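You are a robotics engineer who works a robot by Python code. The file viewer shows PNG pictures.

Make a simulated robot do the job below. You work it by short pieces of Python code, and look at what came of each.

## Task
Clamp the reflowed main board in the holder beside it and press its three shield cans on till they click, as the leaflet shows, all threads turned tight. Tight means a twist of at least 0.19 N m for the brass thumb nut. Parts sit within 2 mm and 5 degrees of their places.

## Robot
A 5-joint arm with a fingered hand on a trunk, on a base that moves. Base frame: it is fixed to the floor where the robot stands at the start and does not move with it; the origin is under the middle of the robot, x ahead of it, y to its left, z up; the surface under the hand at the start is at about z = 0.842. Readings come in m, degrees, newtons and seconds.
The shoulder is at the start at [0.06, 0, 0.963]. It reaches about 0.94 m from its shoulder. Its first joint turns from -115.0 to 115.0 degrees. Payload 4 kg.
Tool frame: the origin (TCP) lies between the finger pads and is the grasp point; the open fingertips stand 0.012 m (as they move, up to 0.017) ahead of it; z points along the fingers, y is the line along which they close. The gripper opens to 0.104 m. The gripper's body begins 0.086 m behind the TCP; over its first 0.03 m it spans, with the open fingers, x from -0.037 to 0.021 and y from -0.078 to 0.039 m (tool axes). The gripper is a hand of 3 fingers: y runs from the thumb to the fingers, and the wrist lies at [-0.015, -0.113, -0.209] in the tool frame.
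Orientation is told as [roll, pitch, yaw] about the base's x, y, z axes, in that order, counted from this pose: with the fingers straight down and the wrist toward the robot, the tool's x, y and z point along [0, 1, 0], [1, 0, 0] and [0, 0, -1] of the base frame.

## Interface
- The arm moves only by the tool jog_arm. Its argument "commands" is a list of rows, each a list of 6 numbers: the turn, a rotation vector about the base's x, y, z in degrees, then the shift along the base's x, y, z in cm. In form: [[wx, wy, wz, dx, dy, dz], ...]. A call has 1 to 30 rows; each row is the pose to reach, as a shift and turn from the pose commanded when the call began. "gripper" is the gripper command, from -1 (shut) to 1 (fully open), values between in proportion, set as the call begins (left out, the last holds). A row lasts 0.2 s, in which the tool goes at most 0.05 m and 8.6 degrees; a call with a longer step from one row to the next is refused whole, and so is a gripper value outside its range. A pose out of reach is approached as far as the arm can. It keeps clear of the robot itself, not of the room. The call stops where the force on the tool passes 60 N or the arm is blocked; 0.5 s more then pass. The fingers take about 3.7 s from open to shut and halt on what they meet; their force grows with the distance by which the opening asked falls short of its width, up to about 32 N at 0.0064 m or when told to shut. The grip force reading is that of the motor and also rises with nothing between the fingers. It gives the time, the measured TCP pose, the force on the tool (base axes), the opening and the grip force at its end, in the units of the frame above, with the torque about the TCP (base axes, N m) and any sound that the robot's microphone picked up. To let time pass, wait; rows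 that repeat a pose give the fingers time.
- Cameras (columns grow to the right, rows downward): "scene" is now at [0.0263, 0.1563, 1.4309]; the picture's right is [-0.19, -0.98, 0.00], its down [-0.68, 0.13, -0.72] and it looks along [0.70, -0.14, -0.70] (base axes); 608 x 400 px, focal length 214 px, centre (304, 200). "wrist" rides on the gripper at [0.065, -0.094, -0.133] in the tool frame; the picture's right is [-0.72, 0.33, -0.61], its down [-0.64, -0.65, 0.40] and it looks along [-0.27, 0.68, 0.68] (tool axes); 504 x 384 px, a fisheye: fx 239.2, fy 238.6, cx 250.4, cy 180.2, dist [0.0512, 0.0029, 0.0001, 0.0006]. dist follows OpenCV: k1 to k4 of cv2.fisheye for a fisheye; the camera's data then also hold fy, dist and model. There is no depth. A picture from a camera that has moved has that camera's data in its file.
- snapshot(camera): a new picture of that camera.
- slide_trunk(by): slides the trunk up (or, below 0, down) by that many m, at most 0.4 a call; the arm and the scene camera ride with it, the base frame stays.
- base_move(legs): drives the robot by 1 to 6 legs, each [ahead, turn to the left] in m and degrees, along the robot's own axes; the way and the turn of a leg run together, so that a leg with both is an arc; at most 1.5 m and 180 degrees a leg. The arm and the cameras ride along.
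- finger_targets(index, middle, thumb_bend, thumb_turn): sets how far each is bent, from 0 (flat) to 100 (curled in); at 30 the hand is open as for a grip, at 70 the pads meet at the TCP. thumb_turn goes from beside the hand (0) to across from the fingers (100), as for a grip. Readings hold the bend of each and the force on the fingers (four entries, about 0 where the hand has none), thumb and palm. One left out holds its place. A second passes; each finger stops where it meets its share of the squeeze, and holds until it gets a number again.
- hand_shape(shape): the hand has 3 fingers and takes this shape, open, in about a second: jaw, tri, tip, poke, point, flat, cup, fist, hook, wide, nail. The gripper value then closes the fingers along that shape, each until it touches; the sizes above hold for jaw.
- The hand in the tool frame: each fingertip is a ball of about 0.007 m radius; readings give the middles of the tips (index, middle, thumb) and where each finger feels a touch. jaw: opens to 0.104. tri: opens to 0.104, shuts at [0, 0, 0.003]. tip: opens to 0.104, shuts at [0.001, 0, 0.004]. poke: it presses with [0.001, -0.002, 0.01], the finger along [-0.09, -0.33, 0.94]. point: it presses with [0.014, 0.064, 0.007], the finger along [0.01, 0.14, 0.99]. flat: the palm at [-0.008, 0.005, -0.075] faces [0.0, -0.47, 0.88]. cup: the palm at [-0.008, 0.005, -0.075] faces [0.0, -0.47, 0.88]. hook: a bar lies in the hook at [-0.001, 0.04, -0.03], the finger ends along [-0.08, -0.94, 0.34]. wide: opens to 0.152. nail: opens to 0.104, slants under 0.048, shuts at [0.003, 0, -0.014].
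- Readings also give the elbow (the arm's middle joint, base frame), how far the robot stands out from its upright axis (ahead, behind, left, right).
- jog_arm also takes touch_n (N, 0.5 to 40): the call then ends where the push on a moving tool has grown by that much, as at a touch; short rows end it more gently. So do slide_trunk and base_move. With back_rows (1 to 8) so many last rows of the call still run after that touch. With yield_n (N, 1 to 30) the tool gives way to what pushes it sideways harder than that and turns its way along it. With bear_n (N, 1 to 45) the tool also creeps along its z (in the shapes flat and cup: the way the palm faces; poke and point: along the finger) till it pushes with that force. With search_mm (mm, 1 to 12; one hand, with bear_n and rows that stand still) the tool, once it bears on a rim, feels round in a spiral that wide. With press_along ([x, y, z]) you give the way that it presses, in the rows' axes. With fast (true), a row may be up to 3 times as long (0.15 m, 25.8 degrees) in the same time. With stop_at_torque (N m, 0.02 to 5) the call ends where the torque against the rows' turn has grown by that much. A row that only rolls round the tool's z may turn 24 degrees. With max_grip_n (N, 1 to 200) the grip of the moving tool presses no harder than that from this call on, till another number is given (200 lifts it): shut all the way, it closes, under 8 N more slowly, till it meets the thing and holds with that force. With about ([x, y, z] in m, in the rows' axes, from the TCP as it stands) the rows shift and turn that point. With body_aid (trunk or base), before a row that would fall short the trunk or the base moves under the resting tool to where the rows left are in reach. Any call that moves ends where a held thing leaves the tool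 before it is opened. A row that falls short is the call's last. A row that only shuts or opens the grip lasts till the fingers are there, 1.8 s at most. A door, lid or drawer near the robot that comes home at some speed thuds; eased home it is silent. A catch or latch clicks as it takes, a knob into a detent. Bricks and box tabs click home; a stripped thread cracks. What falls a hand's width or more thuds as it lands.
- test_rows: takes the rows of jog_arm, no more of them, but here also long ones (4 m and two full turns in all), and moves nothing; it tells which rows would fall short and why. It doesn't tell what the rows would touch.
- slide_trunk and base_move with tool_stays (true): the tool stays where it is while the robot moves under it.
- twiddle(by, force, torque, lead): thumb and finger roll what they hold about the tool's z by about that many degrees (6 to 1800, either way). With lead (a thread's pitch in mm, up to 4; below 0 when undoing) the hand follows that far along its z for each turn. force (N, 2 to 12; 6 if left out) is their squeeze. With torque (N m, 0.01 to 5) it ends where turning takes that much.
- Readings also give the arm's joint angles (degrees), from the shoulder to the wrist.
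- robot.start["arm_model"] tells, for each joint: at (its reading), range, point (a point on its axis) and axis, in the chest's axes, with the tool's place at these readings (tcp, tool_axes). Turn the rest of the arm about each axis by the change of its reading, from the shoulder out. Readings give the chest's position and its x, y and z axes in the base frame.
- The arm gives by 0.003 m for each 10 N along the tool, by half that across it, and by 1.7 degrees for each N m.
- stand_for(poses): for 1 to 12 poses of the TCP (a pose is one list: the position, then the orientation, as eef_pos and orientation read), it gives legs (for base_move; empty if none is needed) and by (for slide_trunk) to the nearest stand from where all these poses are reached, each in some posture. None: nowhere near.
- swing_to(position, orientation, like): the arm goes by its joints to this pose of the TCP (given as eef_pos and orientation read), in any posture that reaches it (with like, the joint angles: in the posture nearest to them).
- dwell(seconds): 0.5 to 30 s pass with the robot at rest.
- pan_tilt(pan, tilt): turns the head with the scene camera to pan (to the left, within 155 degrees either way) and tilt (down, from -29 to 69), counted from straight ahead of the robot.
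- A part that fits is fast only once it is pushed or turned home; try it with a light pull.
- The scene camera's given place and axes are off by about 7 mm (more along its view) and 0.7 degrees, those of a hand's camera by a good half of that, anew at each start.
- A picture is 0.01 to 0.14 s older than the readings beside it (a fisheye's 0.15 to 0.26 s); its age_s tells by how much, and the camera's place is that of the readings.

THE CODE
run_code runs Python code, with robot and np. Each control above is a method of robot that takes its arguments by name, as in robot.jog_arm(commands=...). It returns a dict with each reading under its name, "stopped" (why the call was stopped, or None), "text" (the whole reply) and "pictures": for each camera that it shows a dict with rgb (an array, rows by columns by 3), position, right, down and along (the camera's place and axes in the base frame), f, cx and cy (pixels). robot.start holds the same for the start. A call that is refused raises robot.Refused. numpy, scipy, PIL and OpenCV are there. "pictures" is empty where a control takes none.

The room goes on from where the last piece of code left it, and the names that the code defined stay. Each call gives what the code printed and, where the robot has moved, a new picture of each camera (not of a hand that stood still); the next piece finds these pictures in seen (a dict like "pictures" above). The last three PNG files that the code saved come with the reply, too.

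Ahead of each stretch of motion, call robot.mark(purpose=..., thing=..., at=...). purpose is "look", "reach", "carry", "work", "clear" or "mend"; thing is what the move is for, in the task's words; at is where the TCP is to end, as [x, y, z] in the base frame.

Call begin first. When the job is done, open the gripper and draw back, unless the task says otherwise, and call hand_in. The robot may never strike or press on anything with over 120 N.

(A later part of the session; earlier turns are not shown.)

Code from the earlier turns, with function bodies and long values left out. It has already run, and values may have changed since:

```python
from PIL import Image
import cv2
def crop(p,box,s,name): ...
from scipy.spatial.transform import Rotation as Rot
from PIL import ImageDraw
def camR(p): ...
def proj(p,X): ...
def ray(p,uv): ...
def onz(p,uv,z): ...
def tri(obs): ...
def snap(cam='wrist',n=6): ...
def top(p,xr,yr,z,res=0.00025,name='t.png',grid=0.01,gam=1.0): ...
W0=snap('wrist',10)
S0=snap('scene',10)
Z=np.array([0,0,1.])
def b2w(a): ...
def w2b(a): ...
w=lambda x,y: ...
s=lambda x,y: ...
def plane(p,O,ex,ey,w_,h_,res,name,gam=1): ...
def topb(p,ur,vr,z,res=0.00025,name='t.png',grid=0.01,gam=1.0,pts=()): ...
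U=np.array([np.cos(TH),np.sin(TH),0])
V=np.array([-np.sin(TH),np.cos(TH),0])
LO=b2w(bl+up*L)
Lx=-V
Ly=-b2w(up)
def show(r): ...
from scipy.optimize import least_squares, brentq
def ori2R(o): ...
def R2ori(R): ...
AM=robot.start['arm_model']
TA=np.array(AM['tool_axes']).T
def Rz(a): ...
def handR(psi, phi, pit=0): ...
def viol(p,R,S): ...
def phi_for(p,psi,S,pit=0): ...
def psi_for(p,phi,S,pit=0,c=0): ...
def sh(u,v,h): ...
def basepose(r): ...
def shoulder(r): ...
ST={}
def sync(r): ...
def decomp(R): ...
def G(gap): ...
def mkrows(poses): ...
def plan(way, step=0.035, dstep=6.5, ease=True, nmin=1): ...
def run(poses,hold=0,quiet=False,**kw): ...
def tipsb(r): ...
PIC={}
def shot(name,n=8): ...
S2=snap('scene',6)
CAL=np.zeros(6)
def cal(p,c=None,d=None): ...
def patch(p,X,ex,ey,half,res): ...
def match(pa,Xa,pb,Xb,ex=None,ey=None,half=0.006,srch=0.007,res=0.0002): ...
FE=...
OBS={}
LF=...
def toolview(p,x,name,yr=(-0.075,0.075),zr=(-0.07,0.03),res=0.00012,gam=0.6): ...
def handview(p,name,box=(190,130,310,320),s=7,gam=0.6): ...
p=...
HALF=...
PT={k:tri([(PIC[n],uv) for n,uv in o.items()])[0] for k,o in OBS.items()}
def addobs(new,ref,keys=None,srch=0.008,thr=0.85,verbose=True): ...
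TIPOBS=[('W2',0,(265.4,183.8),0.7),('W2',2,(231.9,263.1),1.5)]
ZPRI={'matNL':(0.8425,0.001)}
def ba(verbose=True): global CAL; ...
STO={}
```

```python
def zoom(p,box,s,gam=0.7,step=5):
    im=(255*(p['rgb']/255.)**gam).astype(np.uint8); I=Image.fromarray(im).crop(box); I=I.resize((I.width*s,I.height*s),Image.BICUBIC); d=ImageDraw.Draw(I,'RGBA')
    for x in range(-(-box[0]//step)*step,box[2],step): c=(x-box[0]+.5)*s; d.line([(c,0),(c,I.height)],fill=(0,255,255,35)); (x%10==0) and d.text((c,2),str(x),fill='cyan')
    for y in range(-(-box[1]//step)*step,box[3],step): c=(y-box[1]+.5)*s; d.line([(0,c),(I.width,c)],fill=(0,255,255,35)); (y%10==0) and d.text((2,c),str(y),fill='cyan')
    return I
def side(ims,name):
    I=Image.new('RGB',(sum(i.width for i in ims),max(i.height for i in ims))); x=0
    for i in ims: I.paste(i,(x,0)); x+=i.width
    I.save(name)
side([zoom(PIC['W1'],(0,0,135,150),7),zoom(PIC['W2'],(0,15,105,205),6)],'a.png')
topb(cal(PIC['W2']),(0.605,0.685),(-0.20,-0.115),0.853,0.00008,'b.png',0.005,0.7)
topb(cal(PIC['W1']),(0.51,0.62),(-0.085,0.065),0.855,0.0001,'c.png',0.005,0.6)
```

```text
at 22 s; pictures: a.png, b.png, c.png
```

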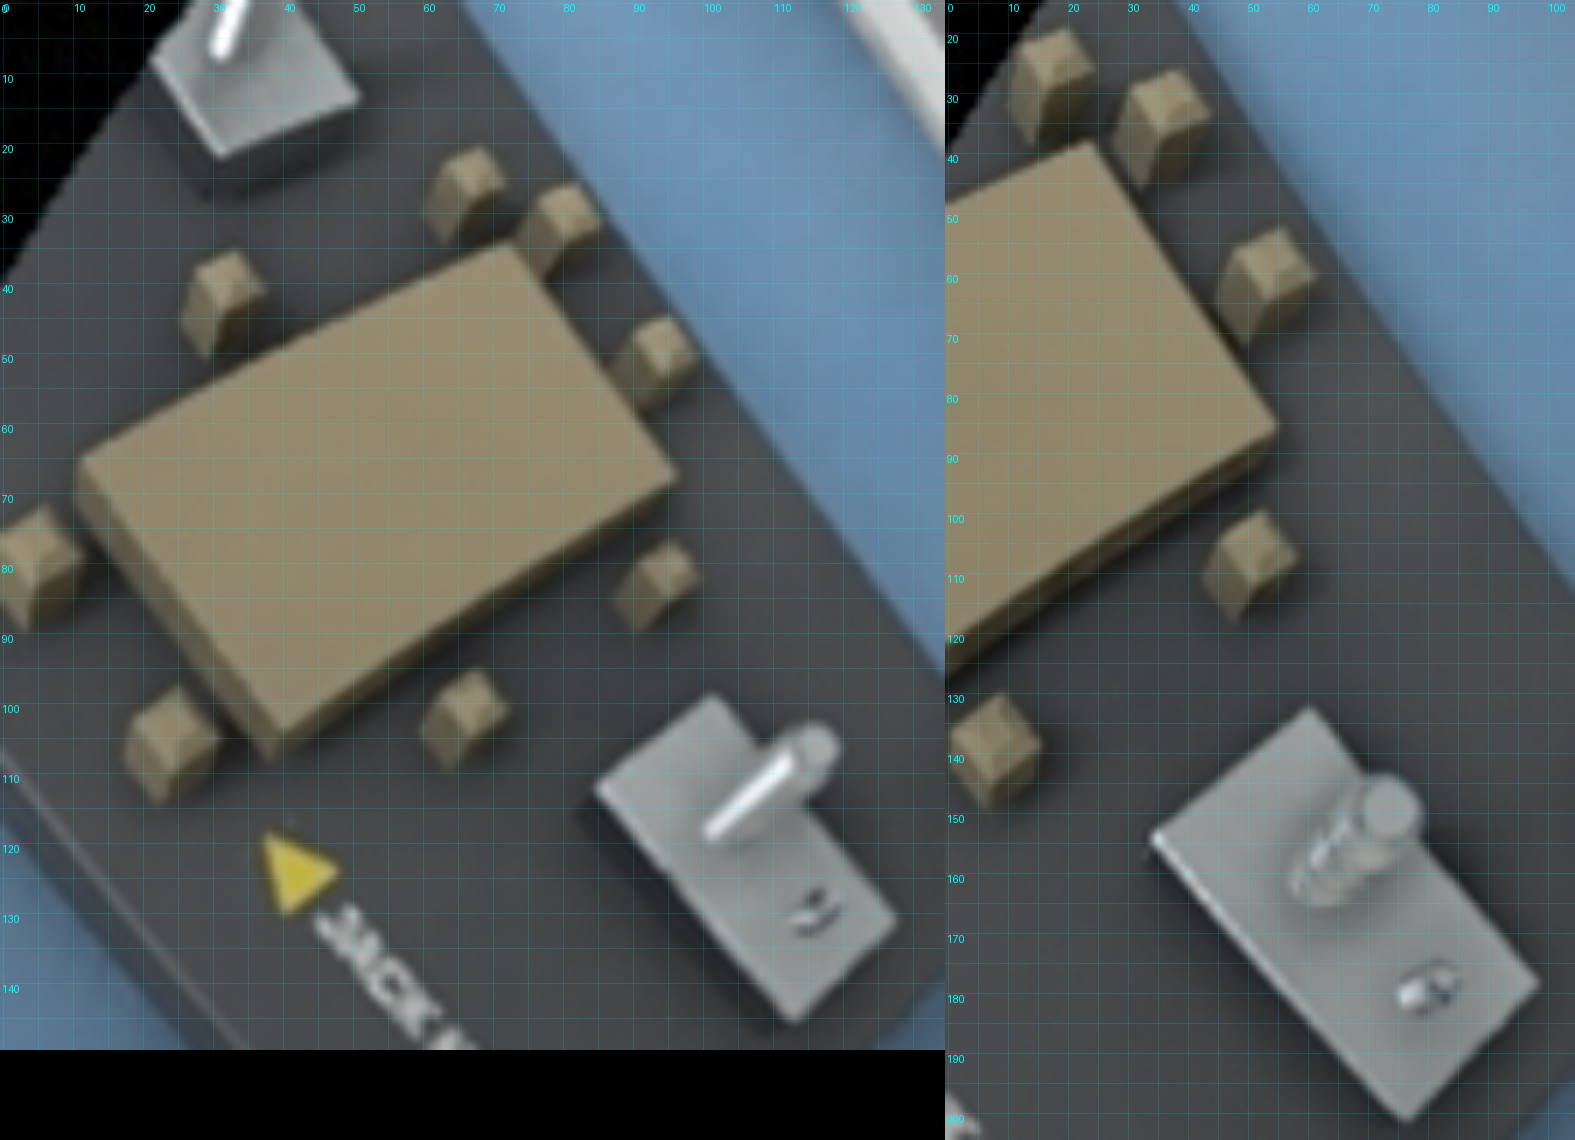

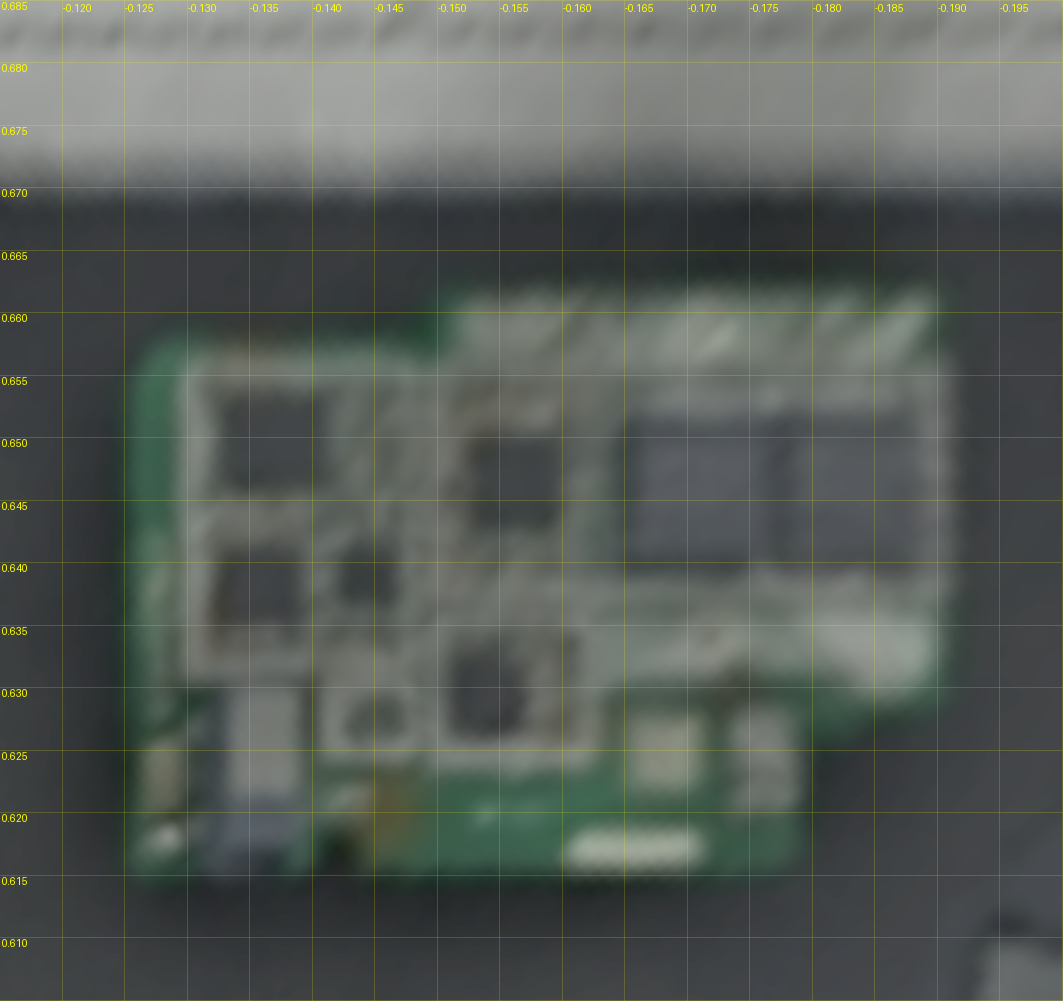

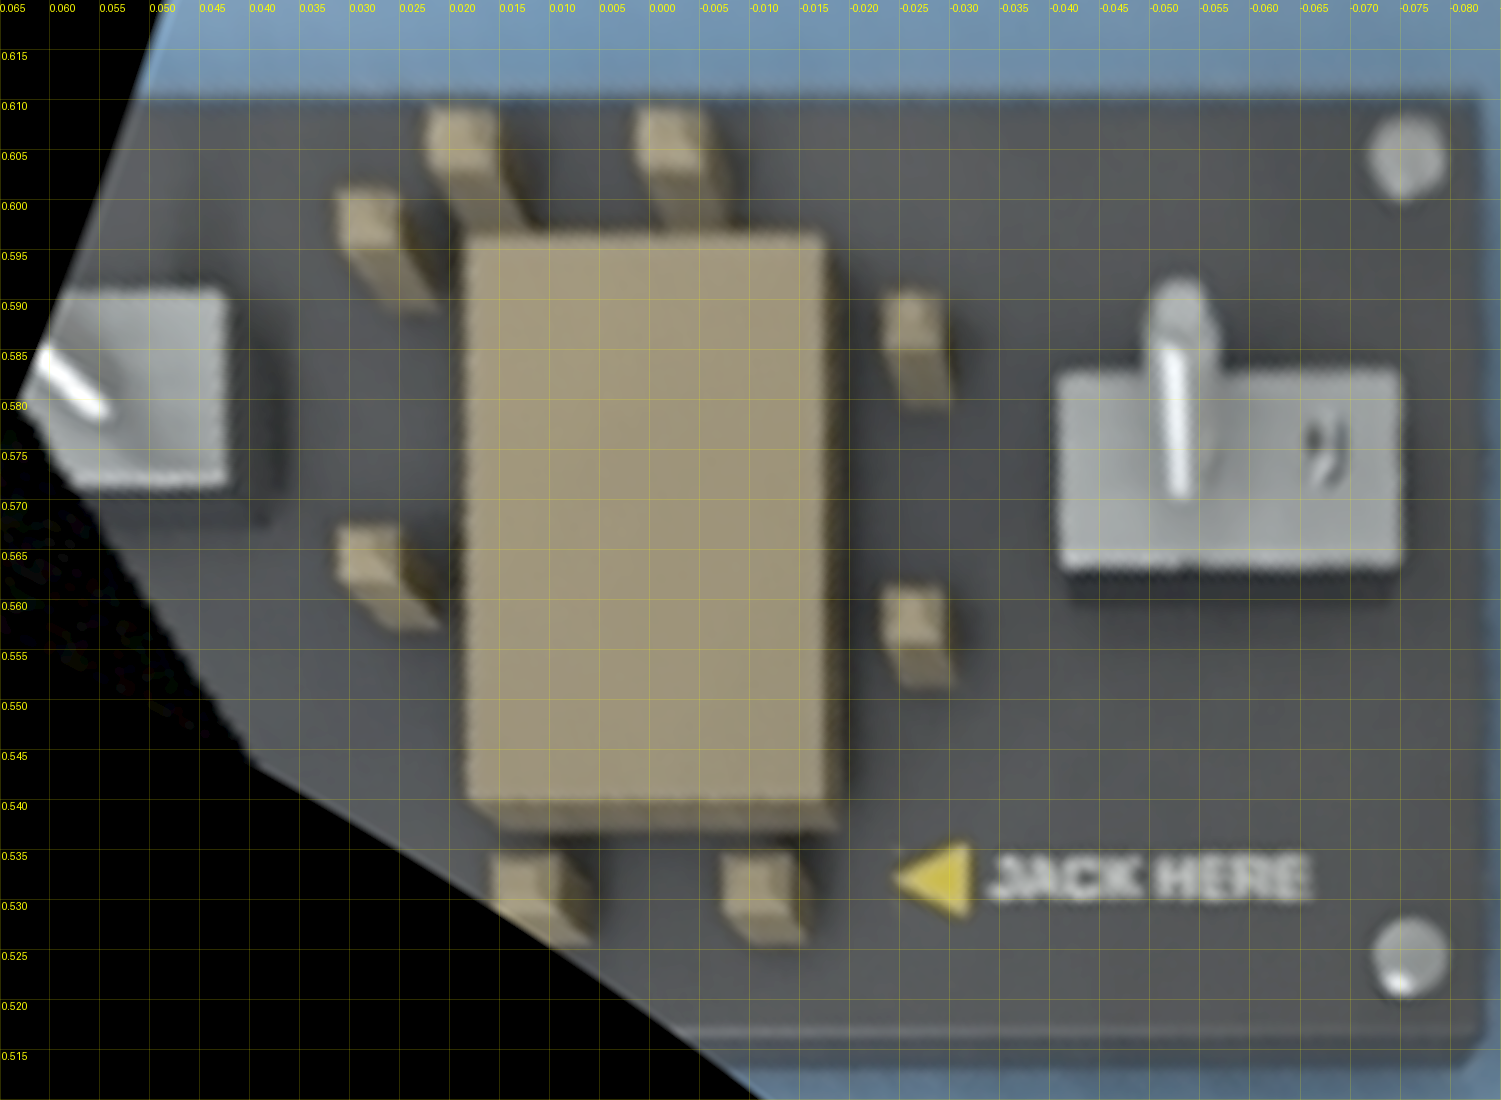

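```python
c1,c2=cal(PIC['W1']),cal(PIC['W2'])
f1=lambda x,y:(x/7-.5,y/7-.5); f2=lambda x,y:((x-945)/6-.5,15+y/6-.5)
for n,a,b in [('studR',(815,748),(1391,806)),('blk1',(594,788),(1150,838)),('blk2',(712,692),(1310,705)),('blk3',(898,921),(1541,984)),('blk4',(794,1024),(1407,1123)),('pin',(826,903),(1443,978)),('postR2',(672,565),(1258,543)),('postF2',(662,340),(1278,260)),('postF1',(568,205),(1172,98)),('postL2',(473,168),(1056,56)),('postR1',(472,697),(992,730))]:
    X,e=tri([(c1,f1(*a)),(c2,f2(*b))]); print(n,w2b(X),e)
Lp=np.array([w2b(PT[k]) for k in PT if k[0]=='l' and k[1].isdigit()]); co=np.linalg.lstsq(np.c_[np.ones(len(Lp)),Lp[:,1]+0.16,Lp[:,2]-0.85],Lp[:,0],rcond=None)[0]; print('leaflet u =',co)
side([zoom(PIC['W1'],(185,262,220,302),18,0.6),zoom(PIC['W2'],(185,330,222,372),18,0.6)],'a.png')
side([topb(cal(PIC[n]),(0.51,0.56),(-0.25,-0.20),0.844,0.0001,None,0.005,0.6) for n in ('W0','W1','W2')],'b.png')
side([zoom(S0,(315,190,355,225),14,0.6),zoom(S2,(370,205,420,245),14,0.6)],'c.png')
```

```text
studR [ 0.5695 -0.0537  0.8835] [array([-0., -0.]), array([0. , 0.1])]
blk1 [ 0.5592 -0.0419  0.8626] [array([-0., -0.]), array([0. , 0.1])]
blk2 [ 0.5777 -0.0415  0.8623] [array([0.1, 0.2]), array([-0.2, -0.3])]
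blk3 [ 0.5769 -0.0739  0.8641] [array([0., 0.]), array([-0., -0.])]
blk4 [ 0.5596 -0.0742  0.8625] [array([-0.2, -0.1]), array([0.2, 0.2])]
pin [ 0.5692 -0.067   0.8674] [array([0.1, 0.1]), array([-0.1, -0.1])]
postR2 [ 0.5819 -0.0276  0.8646] [array([0., 0.]), array([-0. , -0.1])]
postF2 [ 0.6024 -0.003   0.8596] [array([0. , 0.3]), array([-0. , -0.4])]
postF1 [0.6014 0.0168 0.8611] [array([-0. ,  0.3]), array([ 0. , -0.4])]
postL2 [0.593  0.0253 0.8618] [array([-0. ,  0.3]), array([ 0. , -0.4])]
postR1 [ 0.5543 -0.0272  0.8638] [array([-0., -0.]), array([0., 0.])]
leaflet u = [ 0.6825 -0.0056  0.5772]
at 22 s; pictures: a.png, b.png, c.png
```

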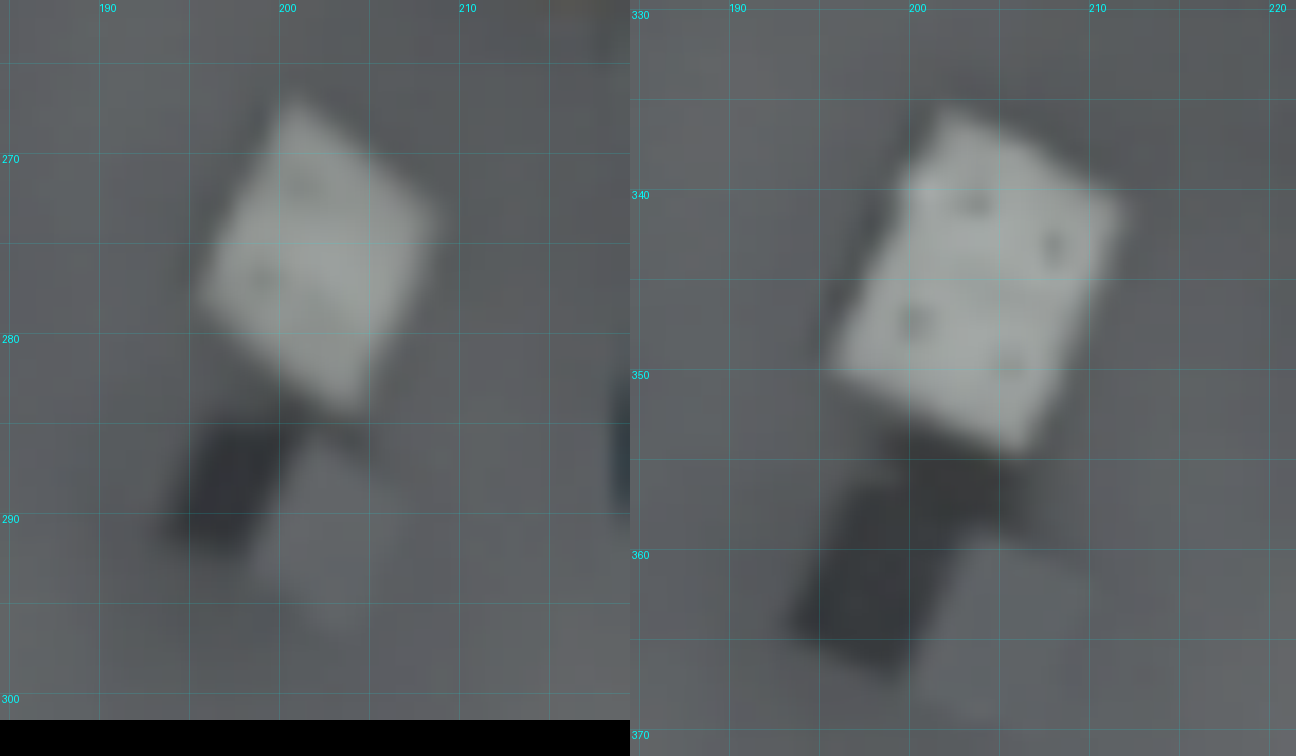

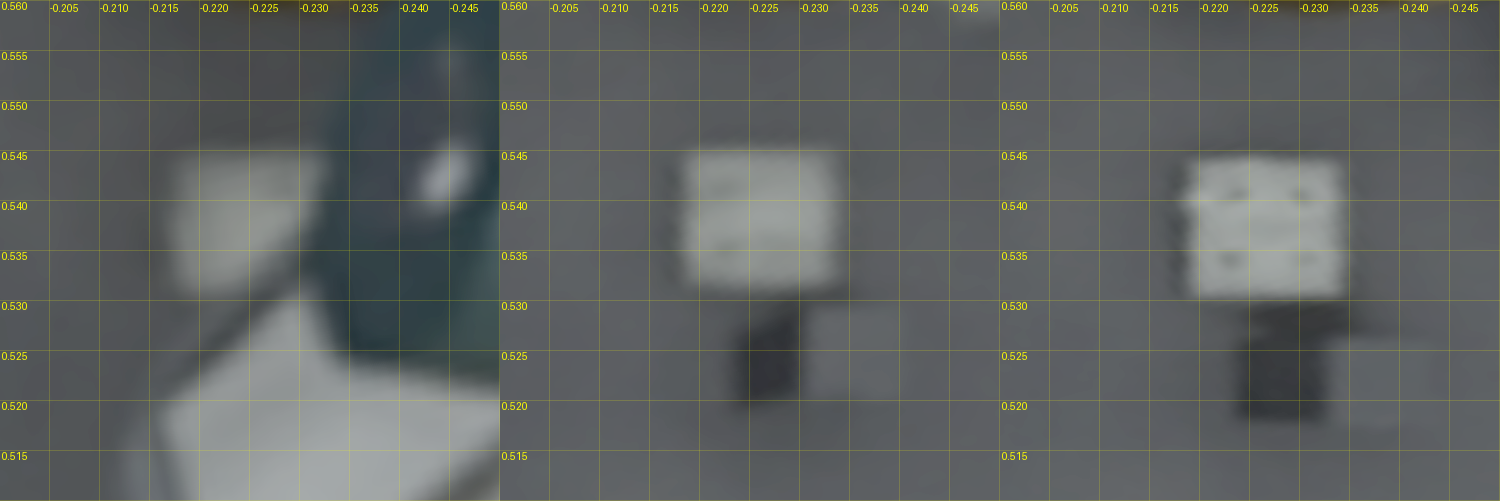

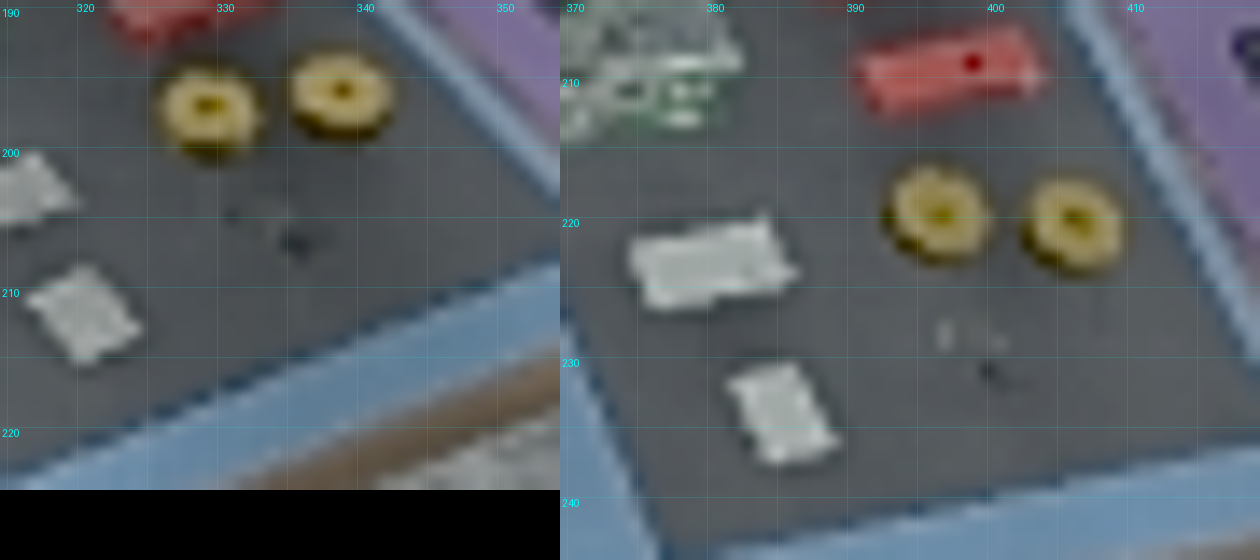

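```python
def tcp_for(mid,psi,off,pit=0):
    # TCP (bench) and lean that put the tool point off at mid with the closing line at yaw psi
    p=b2w(mid)
    for _ in range(4):
        f=phi_for(p,psi,ST['S'],pit); p=b2w(mid)-handR(psi,f,pit)@np.array(off)
    return (*w2b(p),f,pit)
t=tcp_for((0.6363,-0.1352,0.870),0,(0,0,-0.0095)); print(t)
r=run(plan([t],step=0.015),gripper=G(0.050))
print(tipsb(r))
p=shot('W3'); p['st']=1
addobs('W3','W2',srch=0.005); ba(False)
R=ST['R']; print('cam in aim frame',R.T@(p['position']-ST['p']))
handview(p,'a.png',box=(170,130,310,320))
topb(cal(p),(0.595,0.685),(-0.20,-0.11),0.853,0.0001,'b.png',0.005,0.7,pts=tipsb(r)[[0,2]])
print({k:w2b(PT[k]) for k in ('brd1','brd2','med','bigL','matNL','padFR')})
```

```text
(np.float64(0.6362999999999999), np.float64(-0.13816962944702119), np.float64(0.8609760706481386), 18.215540661843818, 0)
stop None t 23.6 tcp(b) [ 0.6364 -0.1384  0.8606] ori [-18.2, 0.0, 16.8] F(b) [ 0.7 -0.5  1.3] M [-0.04, 0.02, -0.04]
 gap 0.0503 gf 0.1 bend [58.0, 93.0, 38.0, 100.0] ff [0.0, 0.0, 0.0, 0.0, 0.1, 0.0] tips [[0.001, 0.0319, -0.0128], [-0.0085, -0.0044, -0.0466], [0.0009, -0.0318, -0.0127]]
 q [-69.5, 60.9, 0.0, 81.6, 0.0, -3.2, -28.6] chest(b) [0.0072 0.1876 1.1902] head -92.02 [-0.0477, 0.1837, -75.3]
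   joints allow a turn about the tool's z of : [0.0, 0.0]
 aim [ 0.6363 -0.1382  0.861 ] [-0.   18.22 -0.  ] is [ 0.1 18.2 -0. ]
[[ 0.6683 -0.1334  0.8724]
 [ 0.632  -0.1319  0.9075]
 [ 0.6046 -0.1336  0.8724]]
scrFR 0.96 [-2.3  0.8  0. ] | scrNR 0.95 [-2.9  0.4  0. ] | here 0.97 [-2.8  0.6  0. ] | padFL 0.99 [-2.6  0.5  0. ] | padFR 0.99 [-2.7  0.7  0. ] | bigL 0.99 [-2.7  0.7  0. ] | bigR 1.0 [-2.8  0.4  0. ] | brd1 0.94 [-2.8  0.7  0. ] | brd2 0 [0. 0. 0.] | small 0.97 [-2.8 -0.1  0. ] | l2 0.95 [-0.5 -0.  -0.9] | l3 0.96 [-0.7 -0.1 -1.2] | l4 0.86 [-0.6 -0.7 -1.1] | l7 0 [0. 0. 0.] | l10 0.99 [ 0.1 -0.   0.1] | l12 0.78 [ 0.2 -0.9  0.4] | l14 0 [0. 0. 0.] | 
cost 49.9 CAL [2.1749 2.4365 2.8536] [-0.3117 -0.6659 -0.7738] sd [0.719  0.7383 1.4437] [0.1854 0.1945 0.2438]
stand 0 [ 5.72  0.46 -0.08] -0.12
stand 1 [-0. -0.  0.] 0.0
W0 29 rms 0.14 [ 0.02  0.   -0.18] [-0.06  0.02 -0.  ] []
W1 29 rms 0.06 [-0.66 -0.16 -0.5 ] [ 0.01  0.09 -0.13] []
W2 19 rms 0.09 [-0.43  0.46  0.7 ] [-0.    0.03  0.12] []
W3 13 rms 0.08 [ 1.06 -0.3  -0.03] [ 0.04 -0.07  0.02] []
cam in aim frame [ 0.0655 -0.094  -0.1314]
{'brd1': array([ 0.6414, -0.1394,  0.8529]), 'brd2': array([ 0.6204, -0.1663,  0.8527]), 'med': array([ 0.5221, -0.158 ,  0.8544]), 'bigL': array([ 0.5691, -0.1397,  0.8538]), 'matNL': array([ 0.489 , -0.1143,  0.8427]), 'padFR': array([ 0.5897, -0.021 ,  0.8623])}
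at 24 s; pictures: scene, wrist, a.png, b.png
```

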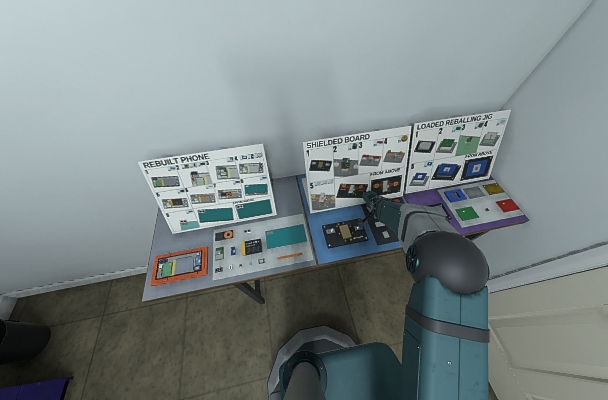

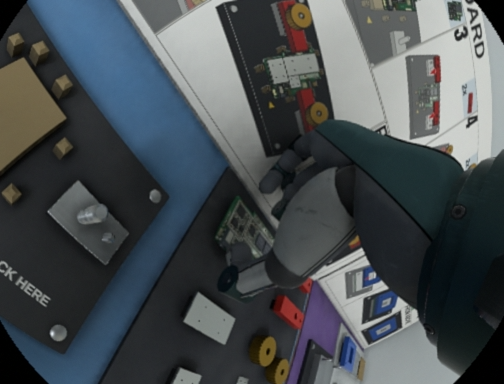

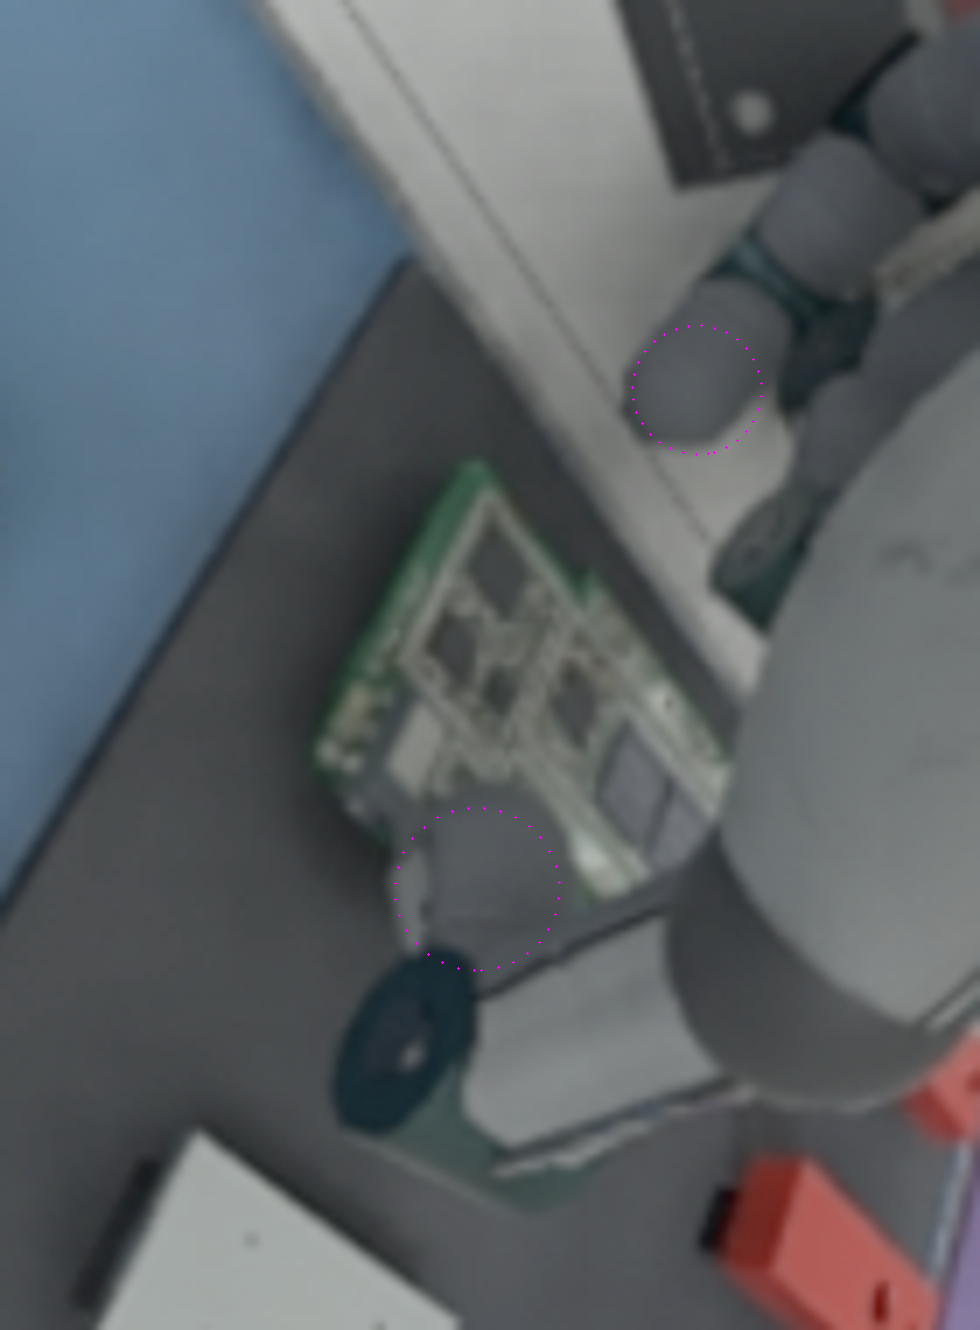

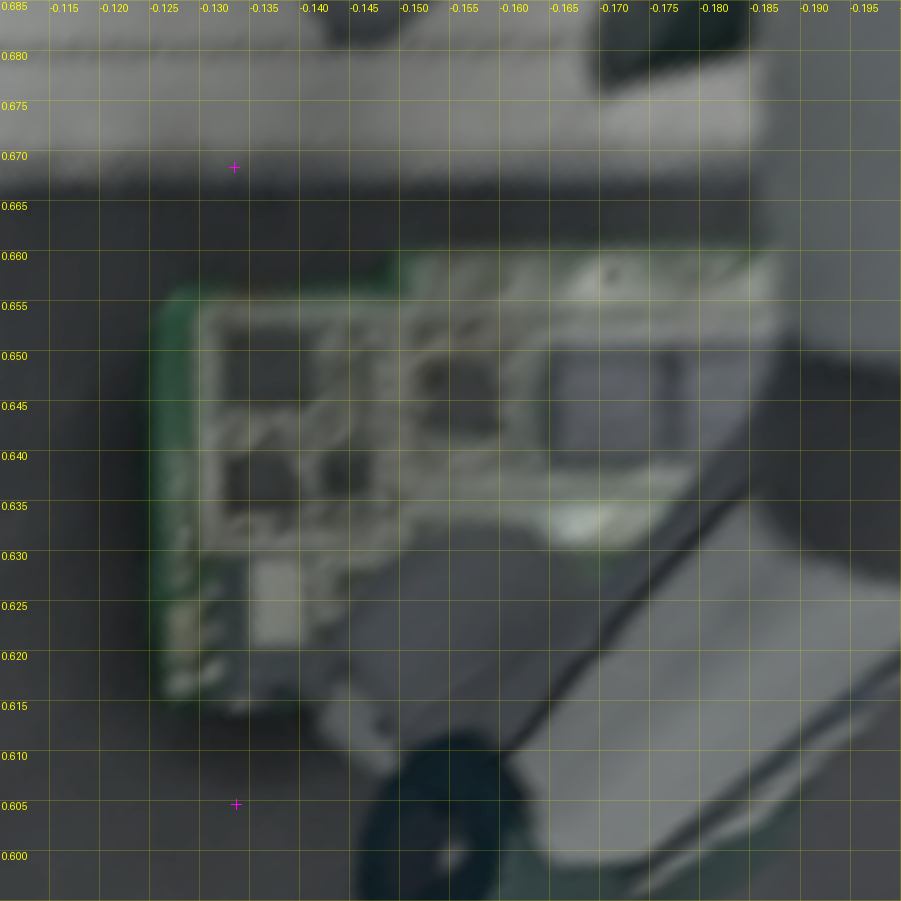

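```python
rs=robot.snapshot(camera='wrist'); print(rs.keys(),rs['text'][:300])
q=snap('wrist',8); print(q['position']-PIC['W3']['position'],q['age_s'],PIC['W3']['age_s'])
a=cv2.cvtColor(q['rgbf'],cv2.COLOR_RGB2GRAY)[100:350,20:220]; b=cv2.cvtColor(PIC['W3']['rgbf'],cv2.COLOR_RGB2GRAY)[100:350,20:220]
print(cv2.phaseCorrelate(a,b))
def fk(r):
    q=np.array(r['joint angles'])-AM['at']; p=np.array(AM['tcp']); R=TA.copy()
    for j in (6,5,3,1,0):
        M=Rot.from_rotvec(np.array(AM['axis'][j])/np.linalg.norm(AM['axis'][j])*q[j],degrees=True).as_matrix(); p=AM['point'][j]+M@(p-AM['point'][j]); R=M@R
    C=np.array(r['chest axes']).T; return r['chest position']+C@p,C@R
for k,p in PIC.items():
    f,R=fk(p['r']); print(k,'fk',w2b(f),'eef',w2b(p['r']['eef_pos']),'cam in fk',R.T@(p['position']-f),Rot.from_matrix(R.T@camR(p)).as_rotvec(degrees=True))
```

```text
dict_keys(['stopped', 'text', 'taken', 'pictures']) taken
[0. 0. 0.] 0.241 0.241
((-0.010924639457513763, 0.009283063916740275), 1.0054212020874023)
W0 fk [ 0.542  -0.1555  1.0195] eef [ 0.5427 -0.1552  1.0202] cam in fk [ 0.0648 -0.0937 -0.1319] [-38.8436  47.9747 134.2549]
W1 fk [ 0.5591 -0.1645  0.9239] eef [ 0.5598 -0.167   0.9239] cam in fk [ 0.0622 -0.0929 -0.1337] [-39.0097  47.9747 134.2771]
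W2 fk [ 0.6199 -0.161   0.8895] eef [ 0.6201 -0.1612  0.8903] cam in fk [ 0.0643 -0.0943 -0.1323] [-38.9719  47.8676 134.4497]
W3 fk [ 0.6361 -0.1379  0.8606] eef [ 0.6364 -0.1384  0.8606] cam in fk [ 0.0651 -0.0938 -0.1317] [-38.9293  47.8228 134.3256]
at 24 s; pictures: none, as the robot has not moved
```

```python
MP=np.array([0.0648,-0.094,-0.1326]); MR=Rot.from_rotvec([-38.92,47.9,134.32],degrees=True).as_matrix()
TC={k:W0[k] for k in ('f','fy','cx','cy','dist','model')}; TC['position']=MP; TC['right'],TC['down'],TC['along']=MR.T
def toolpose(p):
    q=cal(p,np.zeros(6)); R=camR(q)@MR.T; return q['position']-R@MP,R
def tipsv(p):
    T,R=toolpose(p); return w2b(T+np.array(p['r']['fingertips'])@R.T)
def intool(p):
    q=cal(TC); q['rgb']=p['rgb']; q['rgbf']=p['rgbf']; return q
def handview(p,name,box=(170,130,310,320),s=7,gam=0.6):
    q=cal(TC); im=(255*(p['rgb']/255.)**gam).astype(np.uint8); I=Image.fromarray(im).crop(box); I=I.resize((I.width*s,I.height*s),Image.BICUBIC); d=ImageDraw.Draw(I)
    for t in (p['r']['fingertips'][0],p['r']['fingertips'][2]):
        X=np.array(t); n=X-q['position']; n/=np.linalg.norm(n); e1=np.cross(n,Z); e1/=np.linalg.norm(e1); e2=np.cross(n,e1)
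        for a in np.arange(0,6.28,0.25):
            uv=(proj(q,X+0.007*(np.cos(a)*e1+np.sin(a)*e2))+.5-box[:2])*s; d.ellipse([uv[0]-1,uv[1]-1,uv[0]+1,uv[1]+1],fill='magenta')
    if name: I.save(name)
    return I
TIPOBS=[('W2',0,(265.4,183.8),1.0),('W2',2,(231.9,263.1),1.8),('W3',0,(267.5,184.5),1.0),('W3',2,(237.8,254.5),1.8)]
ZPRI={}
from scipy.sparse import lil_matrix
def ba(verbose=False,last=4):
    global CAL
    names=[n for n in PIC if any(n in o for o in OBS.values())]; keys=[k for k in OBS if len(OBS[k])>1]
    sts=sorted({PIC[n]['st'] for n in names}); C0=b2w([0.58,-0.08,0.86]); ni,ns=len(names),len(sts)
    idx={n:[i for i,k in enumerate(keys) if n in OBS[k]] for n in names}; uvs={n:np.array([OBS[keys[i]][n] for i in idx[n]]) for n in names}
    LP={n:{k:v for k,v in PIC[n].items() if k not in('rgb','rgbf','r')} for n in names}
    def un(x): return x[:6],x[6:6+6*ns].reshape(ns,6),x[6+6*ns:6+6*ns+6*ni].reshape(ni,6),x[6+6*ns+6*ni:].reshape(-1,3)
    def dl(n,s_,d):
        a=s_[sts.index(PIC[n]['st'])]; return np.r_[a[:3]+np.cross(a[3:],PIC[n]['position']-C0),a[3:]]+d
    def res(x):
        c,s_,d,X=un(x); out=[c[:3]/0.0025,c[3:]/np.radians(0.3)]
        for j,t in enumerate(sts): out.append(s_[j]/(np.array([.008,.008,.0003,5e-4,5e-4,.01]) if t!=1 else 1e-5))
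        out.append((d/np.r_[[0.0008]*3,[np.radians(0.15)]*3]).ravel())
        for j,n in enumerate(names):
            e=(proj(cal(LP[n],c,dl(n,s_,d[j])),X[idx[n]])-uvs[n]).ravel()/0.2
            out.append(np.sign(e)*np.sqrt(4*np.log1p(e**2/4)))
        tc=cal(TC,c)
        for n,f,uv,sg in TIPOBS: out.append((proj(tc,np.array(PIC[n]['r']['fingertips'][f]))-uv)/sg)
        for k,(z,sg) in ZPRI.items(): out.append([(X[keys.index(k),2]-z)/sg])
        for grp in LEVEL:
            zz=np.array([X[keys.index(k),2] for k in grp if k in keys]); out.append((zz-zz.mean())/0.0002)
        return np.concatenate(out)
    x0=np.r_[CAL,np.concatenate([STO.get(t,np.zeros(6)) for t in sts]),np.concatenate([PIC[n].get('d0',np.zeros(6)) for n in names]),np.concatenate([PT[k] for k in keys])]
    so=least_squares(res,x0,x_scale=1e-3,method='lm',ftol=1e-5,xtol=1e-7); c,s_,d,X=un(so.x); CAL=c.copy()
    for j,n in enumerate(names): PIC[n]['delta']=dl(n,s_,d[j]); PIC[n]['d0']=d[j].copy()
    for j,t in enumerate(sts): STO[t]=s_[j].copy()
    for k,x in zip(keys,X): PT[k]=x.copy()
    sd=np.sqrt(np.diag(np.linalg.inv(so.jac.T@so.jac)))
    print('cost',round(so.cost,1),'CAL',(c[:3]*1e3).round(2),np.degrees(c[3:]).round(2),'sd',(sd[:3]*1e3).round(2),np.degrees(sd[3:6]).round(2))
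    for j,t in enumerate(sts): print('stand',t,(w2b(s_[j,:3])*1e3).round(2),np.degrees(s_[j,5]).round(2),end='; ')
    print()
    for j,n in list(enumerate(names))[-last:]:
        e=proj(cal(PIC[n]),X[idx[n]])-uvs[n]; print(n,len(e),'rms',np.sqrt((e**2).mean()).round(2),(w2b(d[j,:3])*1e3).round(2),np.degrees(d[j,3:]).round(2),[keys[i] for i,q in zip(idx[n],e) if np.abs(q).max()>0.7])
    if verbose:
        for k in keys: print(k,w2b(PT[k]),len(OBS[k]),end=' | ')
LEVEL=[('scrFR','scrNR'),('tri','jack','here'),('padFL','padFR','padNL'),('bigL','bigR'),('c1','c2')]
ba(True)
p=PIC['W3']; print(); print(tipsv(p),decomp(toolpose(p)[1]))
side([topb(cal(PIC[n]),(0.595,0.685),(-0.195,-0.12),0.853,0.0001,None,0.005,0.7,pts=tipsv(p)[[0,2]]) for n in('W2','W3')],'b.png')
```

```text
cost 23.8 CAL [0.65 3.39 0.86] [-0.16 -0.27 -0.17] sd [0.8  0.88 1.83] [0.24 0.22 0.26]
stand 0 [ 3.71  0.57 -0.05] -0.01; stand 1 [-0. -0.  0.] 0.0; 
W0 29 rms 0.13 [ 0.04  0.01 -0.34] [-0.06 -0.01 -0.  ] []
W1 29 rms 0.06 [-1.24 -0.01 -0.86] [-0.01  0.11 -0.17] []
W2 19 rms 0.07 [-0.37  0.35  0.96] [-0.    0.06  0.13] []
W3 13 rms 0.08 [ 1.58 -0.35  0.24] [ 0.06 -0.07  0.06] []
scrFR [ 0.6025 -0.0758  0.8546] 4 | scrNR [ 0.5226 -0.0765  0.8546] 4 | tri [ 0.5304 -0.0293  0.8547] 2 | jack [ 0.5303 -0.0427  0.8547] 2 | here [ 0.5303 -0.0592  0.8547] 4 | padFL [0.5894 0.0145 0.8623] 4 | padFR [ 0.5893 -0.0197  0.8623] 4 | padNL [0.5352 0.0144 0.8623] 2 | matNL [ 0.4878 -0.1129  0.8415] 3 | med [ 0.5208 -0.157   0.8533] 3 | bigL [ 0.5681 -0.1389  0.8532] 4 | bigR [ 0.5679 -0.1712  0.8532] 4 | brd1 [ 0.6408 -0.139   0.8529] 4 | brd2 [ 0.6197 -0.166   0.8523] 3 | c1 [ 0.6129 -0.2571  0.8589] 2 | c2 [ 0.6549 -0.2567  0.8589] 2 | nut [ 0.5689 -0.2216  0.8588] 2 | small [ 0.5405 -0.218   0.8454] 4 | l2 [ 0.7187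 -0.1103  0.9155] 4 | l3 [ 0.7032 -0.0855  0.8894] 4 | l4 [ 0.6977 -0.1178  0.8803] 4 | l6 [ 0.7156 -0.1792  0.9093] 2 | l7 [ 0.6948 -0.1608  0.8719] 3 | l8 [ 0.7275 -0.1607  0.9296] 2 | l9 [ 0.7432 -0.1658  0.9571] 2 | l10 [ 0.8057 -0.1043  1.0674] 4 | l11 [ 0.8078 -0.2823  1.0672] 2 | l12 [ 0.7864 -0.2239  1.0314] 3 | l14 [ 0.7205 -0.1327  0.9189] 3 | 
[[ 0.67   -0.1333  0.8718]
 [ 0.6336 -0.1317  0.9068]
 [ 0.6063 -0.1334  0.8717]] (np.float64(-0.0043247058981519025), np.float64(18.177024867830433), np.float64(0.09273193114186455))
at 24 s; pictures: b.png
```

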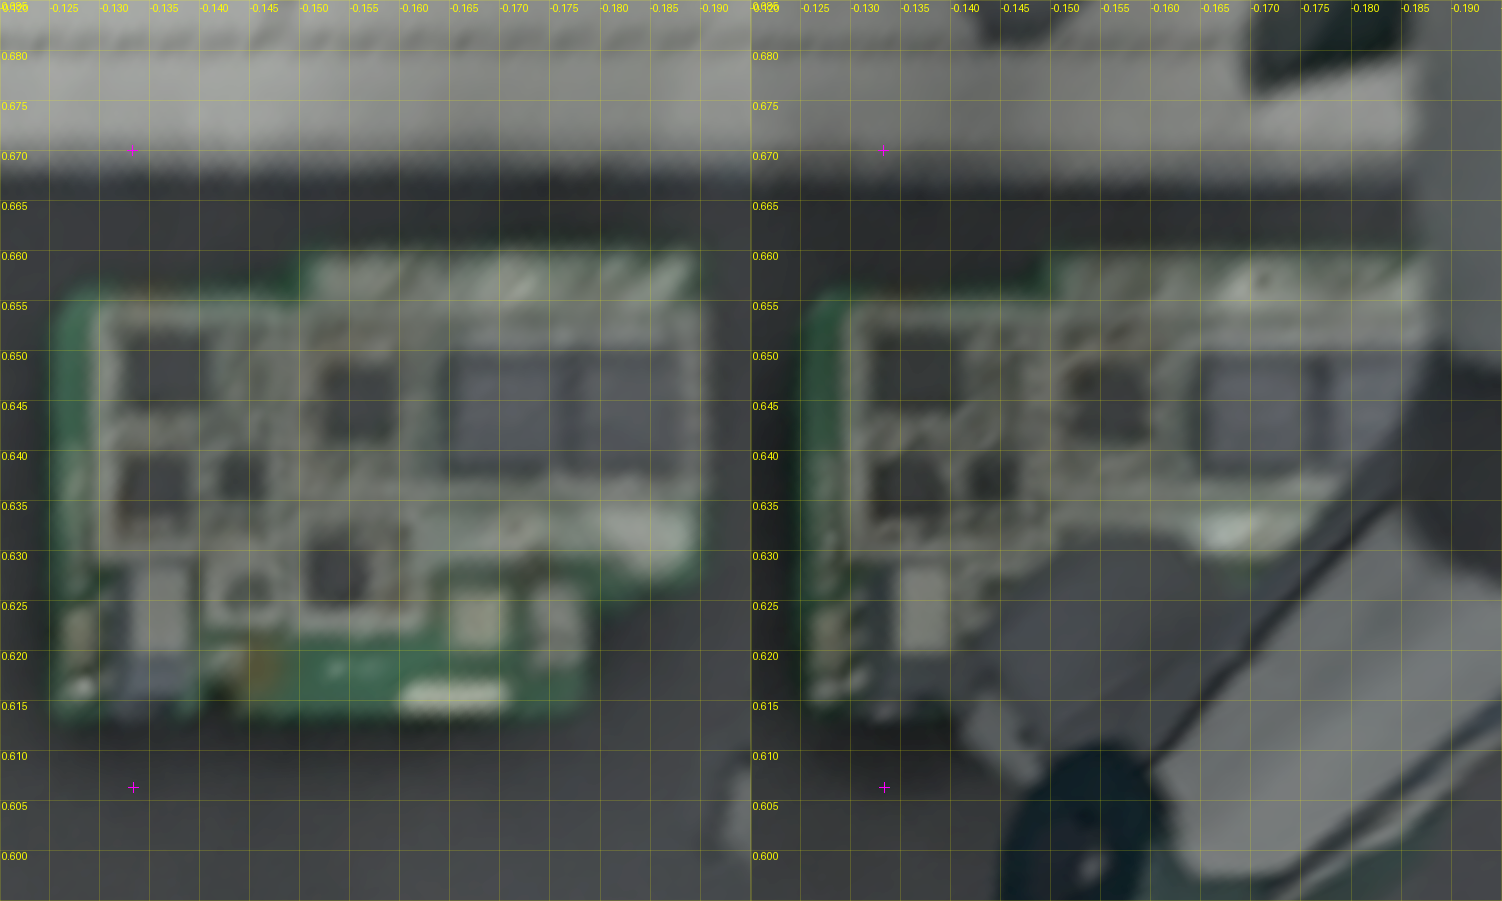

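```python
def rel(du=0,dv=0,dz=0,dphi=0,dpit=0):
    psi,ph,pi=decomp(ST['R']); return (*(w2b(ST['p'])+[du,dv,dz]),ph+dphi,pi+dpit)
pl=plan([rel(-0.002,-0.002,-0.007),rel(-0.002,-0.002,-0.0135)],step=0.005,ease=False)
p0,Rr=pl[-1]
pl+=[(p0-Z*0.001*i,Rr) for i in range(1,10)]
r=run(pl,touch_n=2.0)
print(r['text'][-400:]); print(tipsb(r))
p=shot('W4'); p['st']=1
addobs('W4','W3',srch=0.005,verbose=False); ba(False); print(tipsv(p))
handview(p,'a.png')
topb(cal(p),(0.595,0.685),(-0.20,-0.11),0.852,0.0001,'b.png',0.005,0.7,pts=tipsv(p)[[0,2]])
```

```text
(synced)
stop stopped in row 4: the force on the tool changed by as much as was asked; the commanded pose now lies on the row's line, as far along as the tool got t 24.8 tcp(b) [ 0.6335 -0.14    0.8531] ori [-18.3, -0.2, 16.6] F(b) [-1.8  0.5  1. ] M [0.02, -0.06, 0.02]
 gap 0.0498 gf 0.1 bend [59.0, 93.0, 38.0, 100.0] ff [1.8, 0.0, 0.0, 0.0, 0.0, 0.1] tips [[0.0005, 0.0308, -0.0123], [-0.0085, -0.0044, -0.0466], [0.0008, -0.0329, -0.0122]]
 q [-69.4, 61.8, 0.0, 81.4, 0.0, -4.0, -28.8] chest(b) [0.0072 0.1876 1.1901] head -92.03 [-0.0477, 0.1837, -75.3]
   touch : [[0.001, 0.0531, -0.016], None, None]
   joints allow a turn about the tool's z of : [0.0, 0.0]
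   stopped in row 4 : the force on the tool changed by as much as was asked; the commanded pose now lies on the row's line, as far along as the tool got
 aim [ 0.6343 -0.1402  0.8385] [-0.21 18.22 -0.  ] is [-0.1 18.3  0.2]
04, 0.286]
robot x, y, heading: [-0.0477, 0.1837, -75.3]
stands out: [0.322, 0.286, 0.707, 0.326]
chest position: [-0.047, 0.1818, 1.1901]
chest axes: [[0.2533, -0.9674, 0.0], [0.9674, 0.2533, -0.0001], [0.0001, 0.0, 1.0]]
head pan, tilt: [79.9, 57.9]
stopped in row 4: the force on the tool changed by as much as was asked; the commanded pose now lies on the row's line, as far along as the tool got
[[ 0.6642 -0.1358  0.8647]
 [ 0.6289 -0.1335  0.9   ]
 [ 0.6005 -0.1354  0.8643]]
cost 35.2 CAL [0.95 3.55 1.16] [-0.13 -0.36 -0.21] sd [0.78 0.87 1.82] [0.23 0.22 0.26]
stand 0 [ 3.57  0.64 -0.09] -0.03; stand 1 [-0. -0.  0.] 0.0; 
W1 29 rms 0.06 [-1.63  0.17 -0.65] [-0.    0.13 -0.16] []
W2 19 rms 0.09 [-1.14  0.62  1.3 ] [0.01 0.09 0.14] []
W3 13 rms 0.06 [ 0.64 -0.13  0.76] [ 0.07 -0.04  0.05] []
W4 12 rms 0.13 [ 2.1  -0.66 -0.75] [-0.01 -0.1   0.02] []
[[ 0.6667 -0.1345  0.865 ]
 [ 0.6314 -0.1323  0.9003]
 [ 0.603  -0.1342  0.8646]]
at 25 s; pictures: scene, wrist, a.png, b.png
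```

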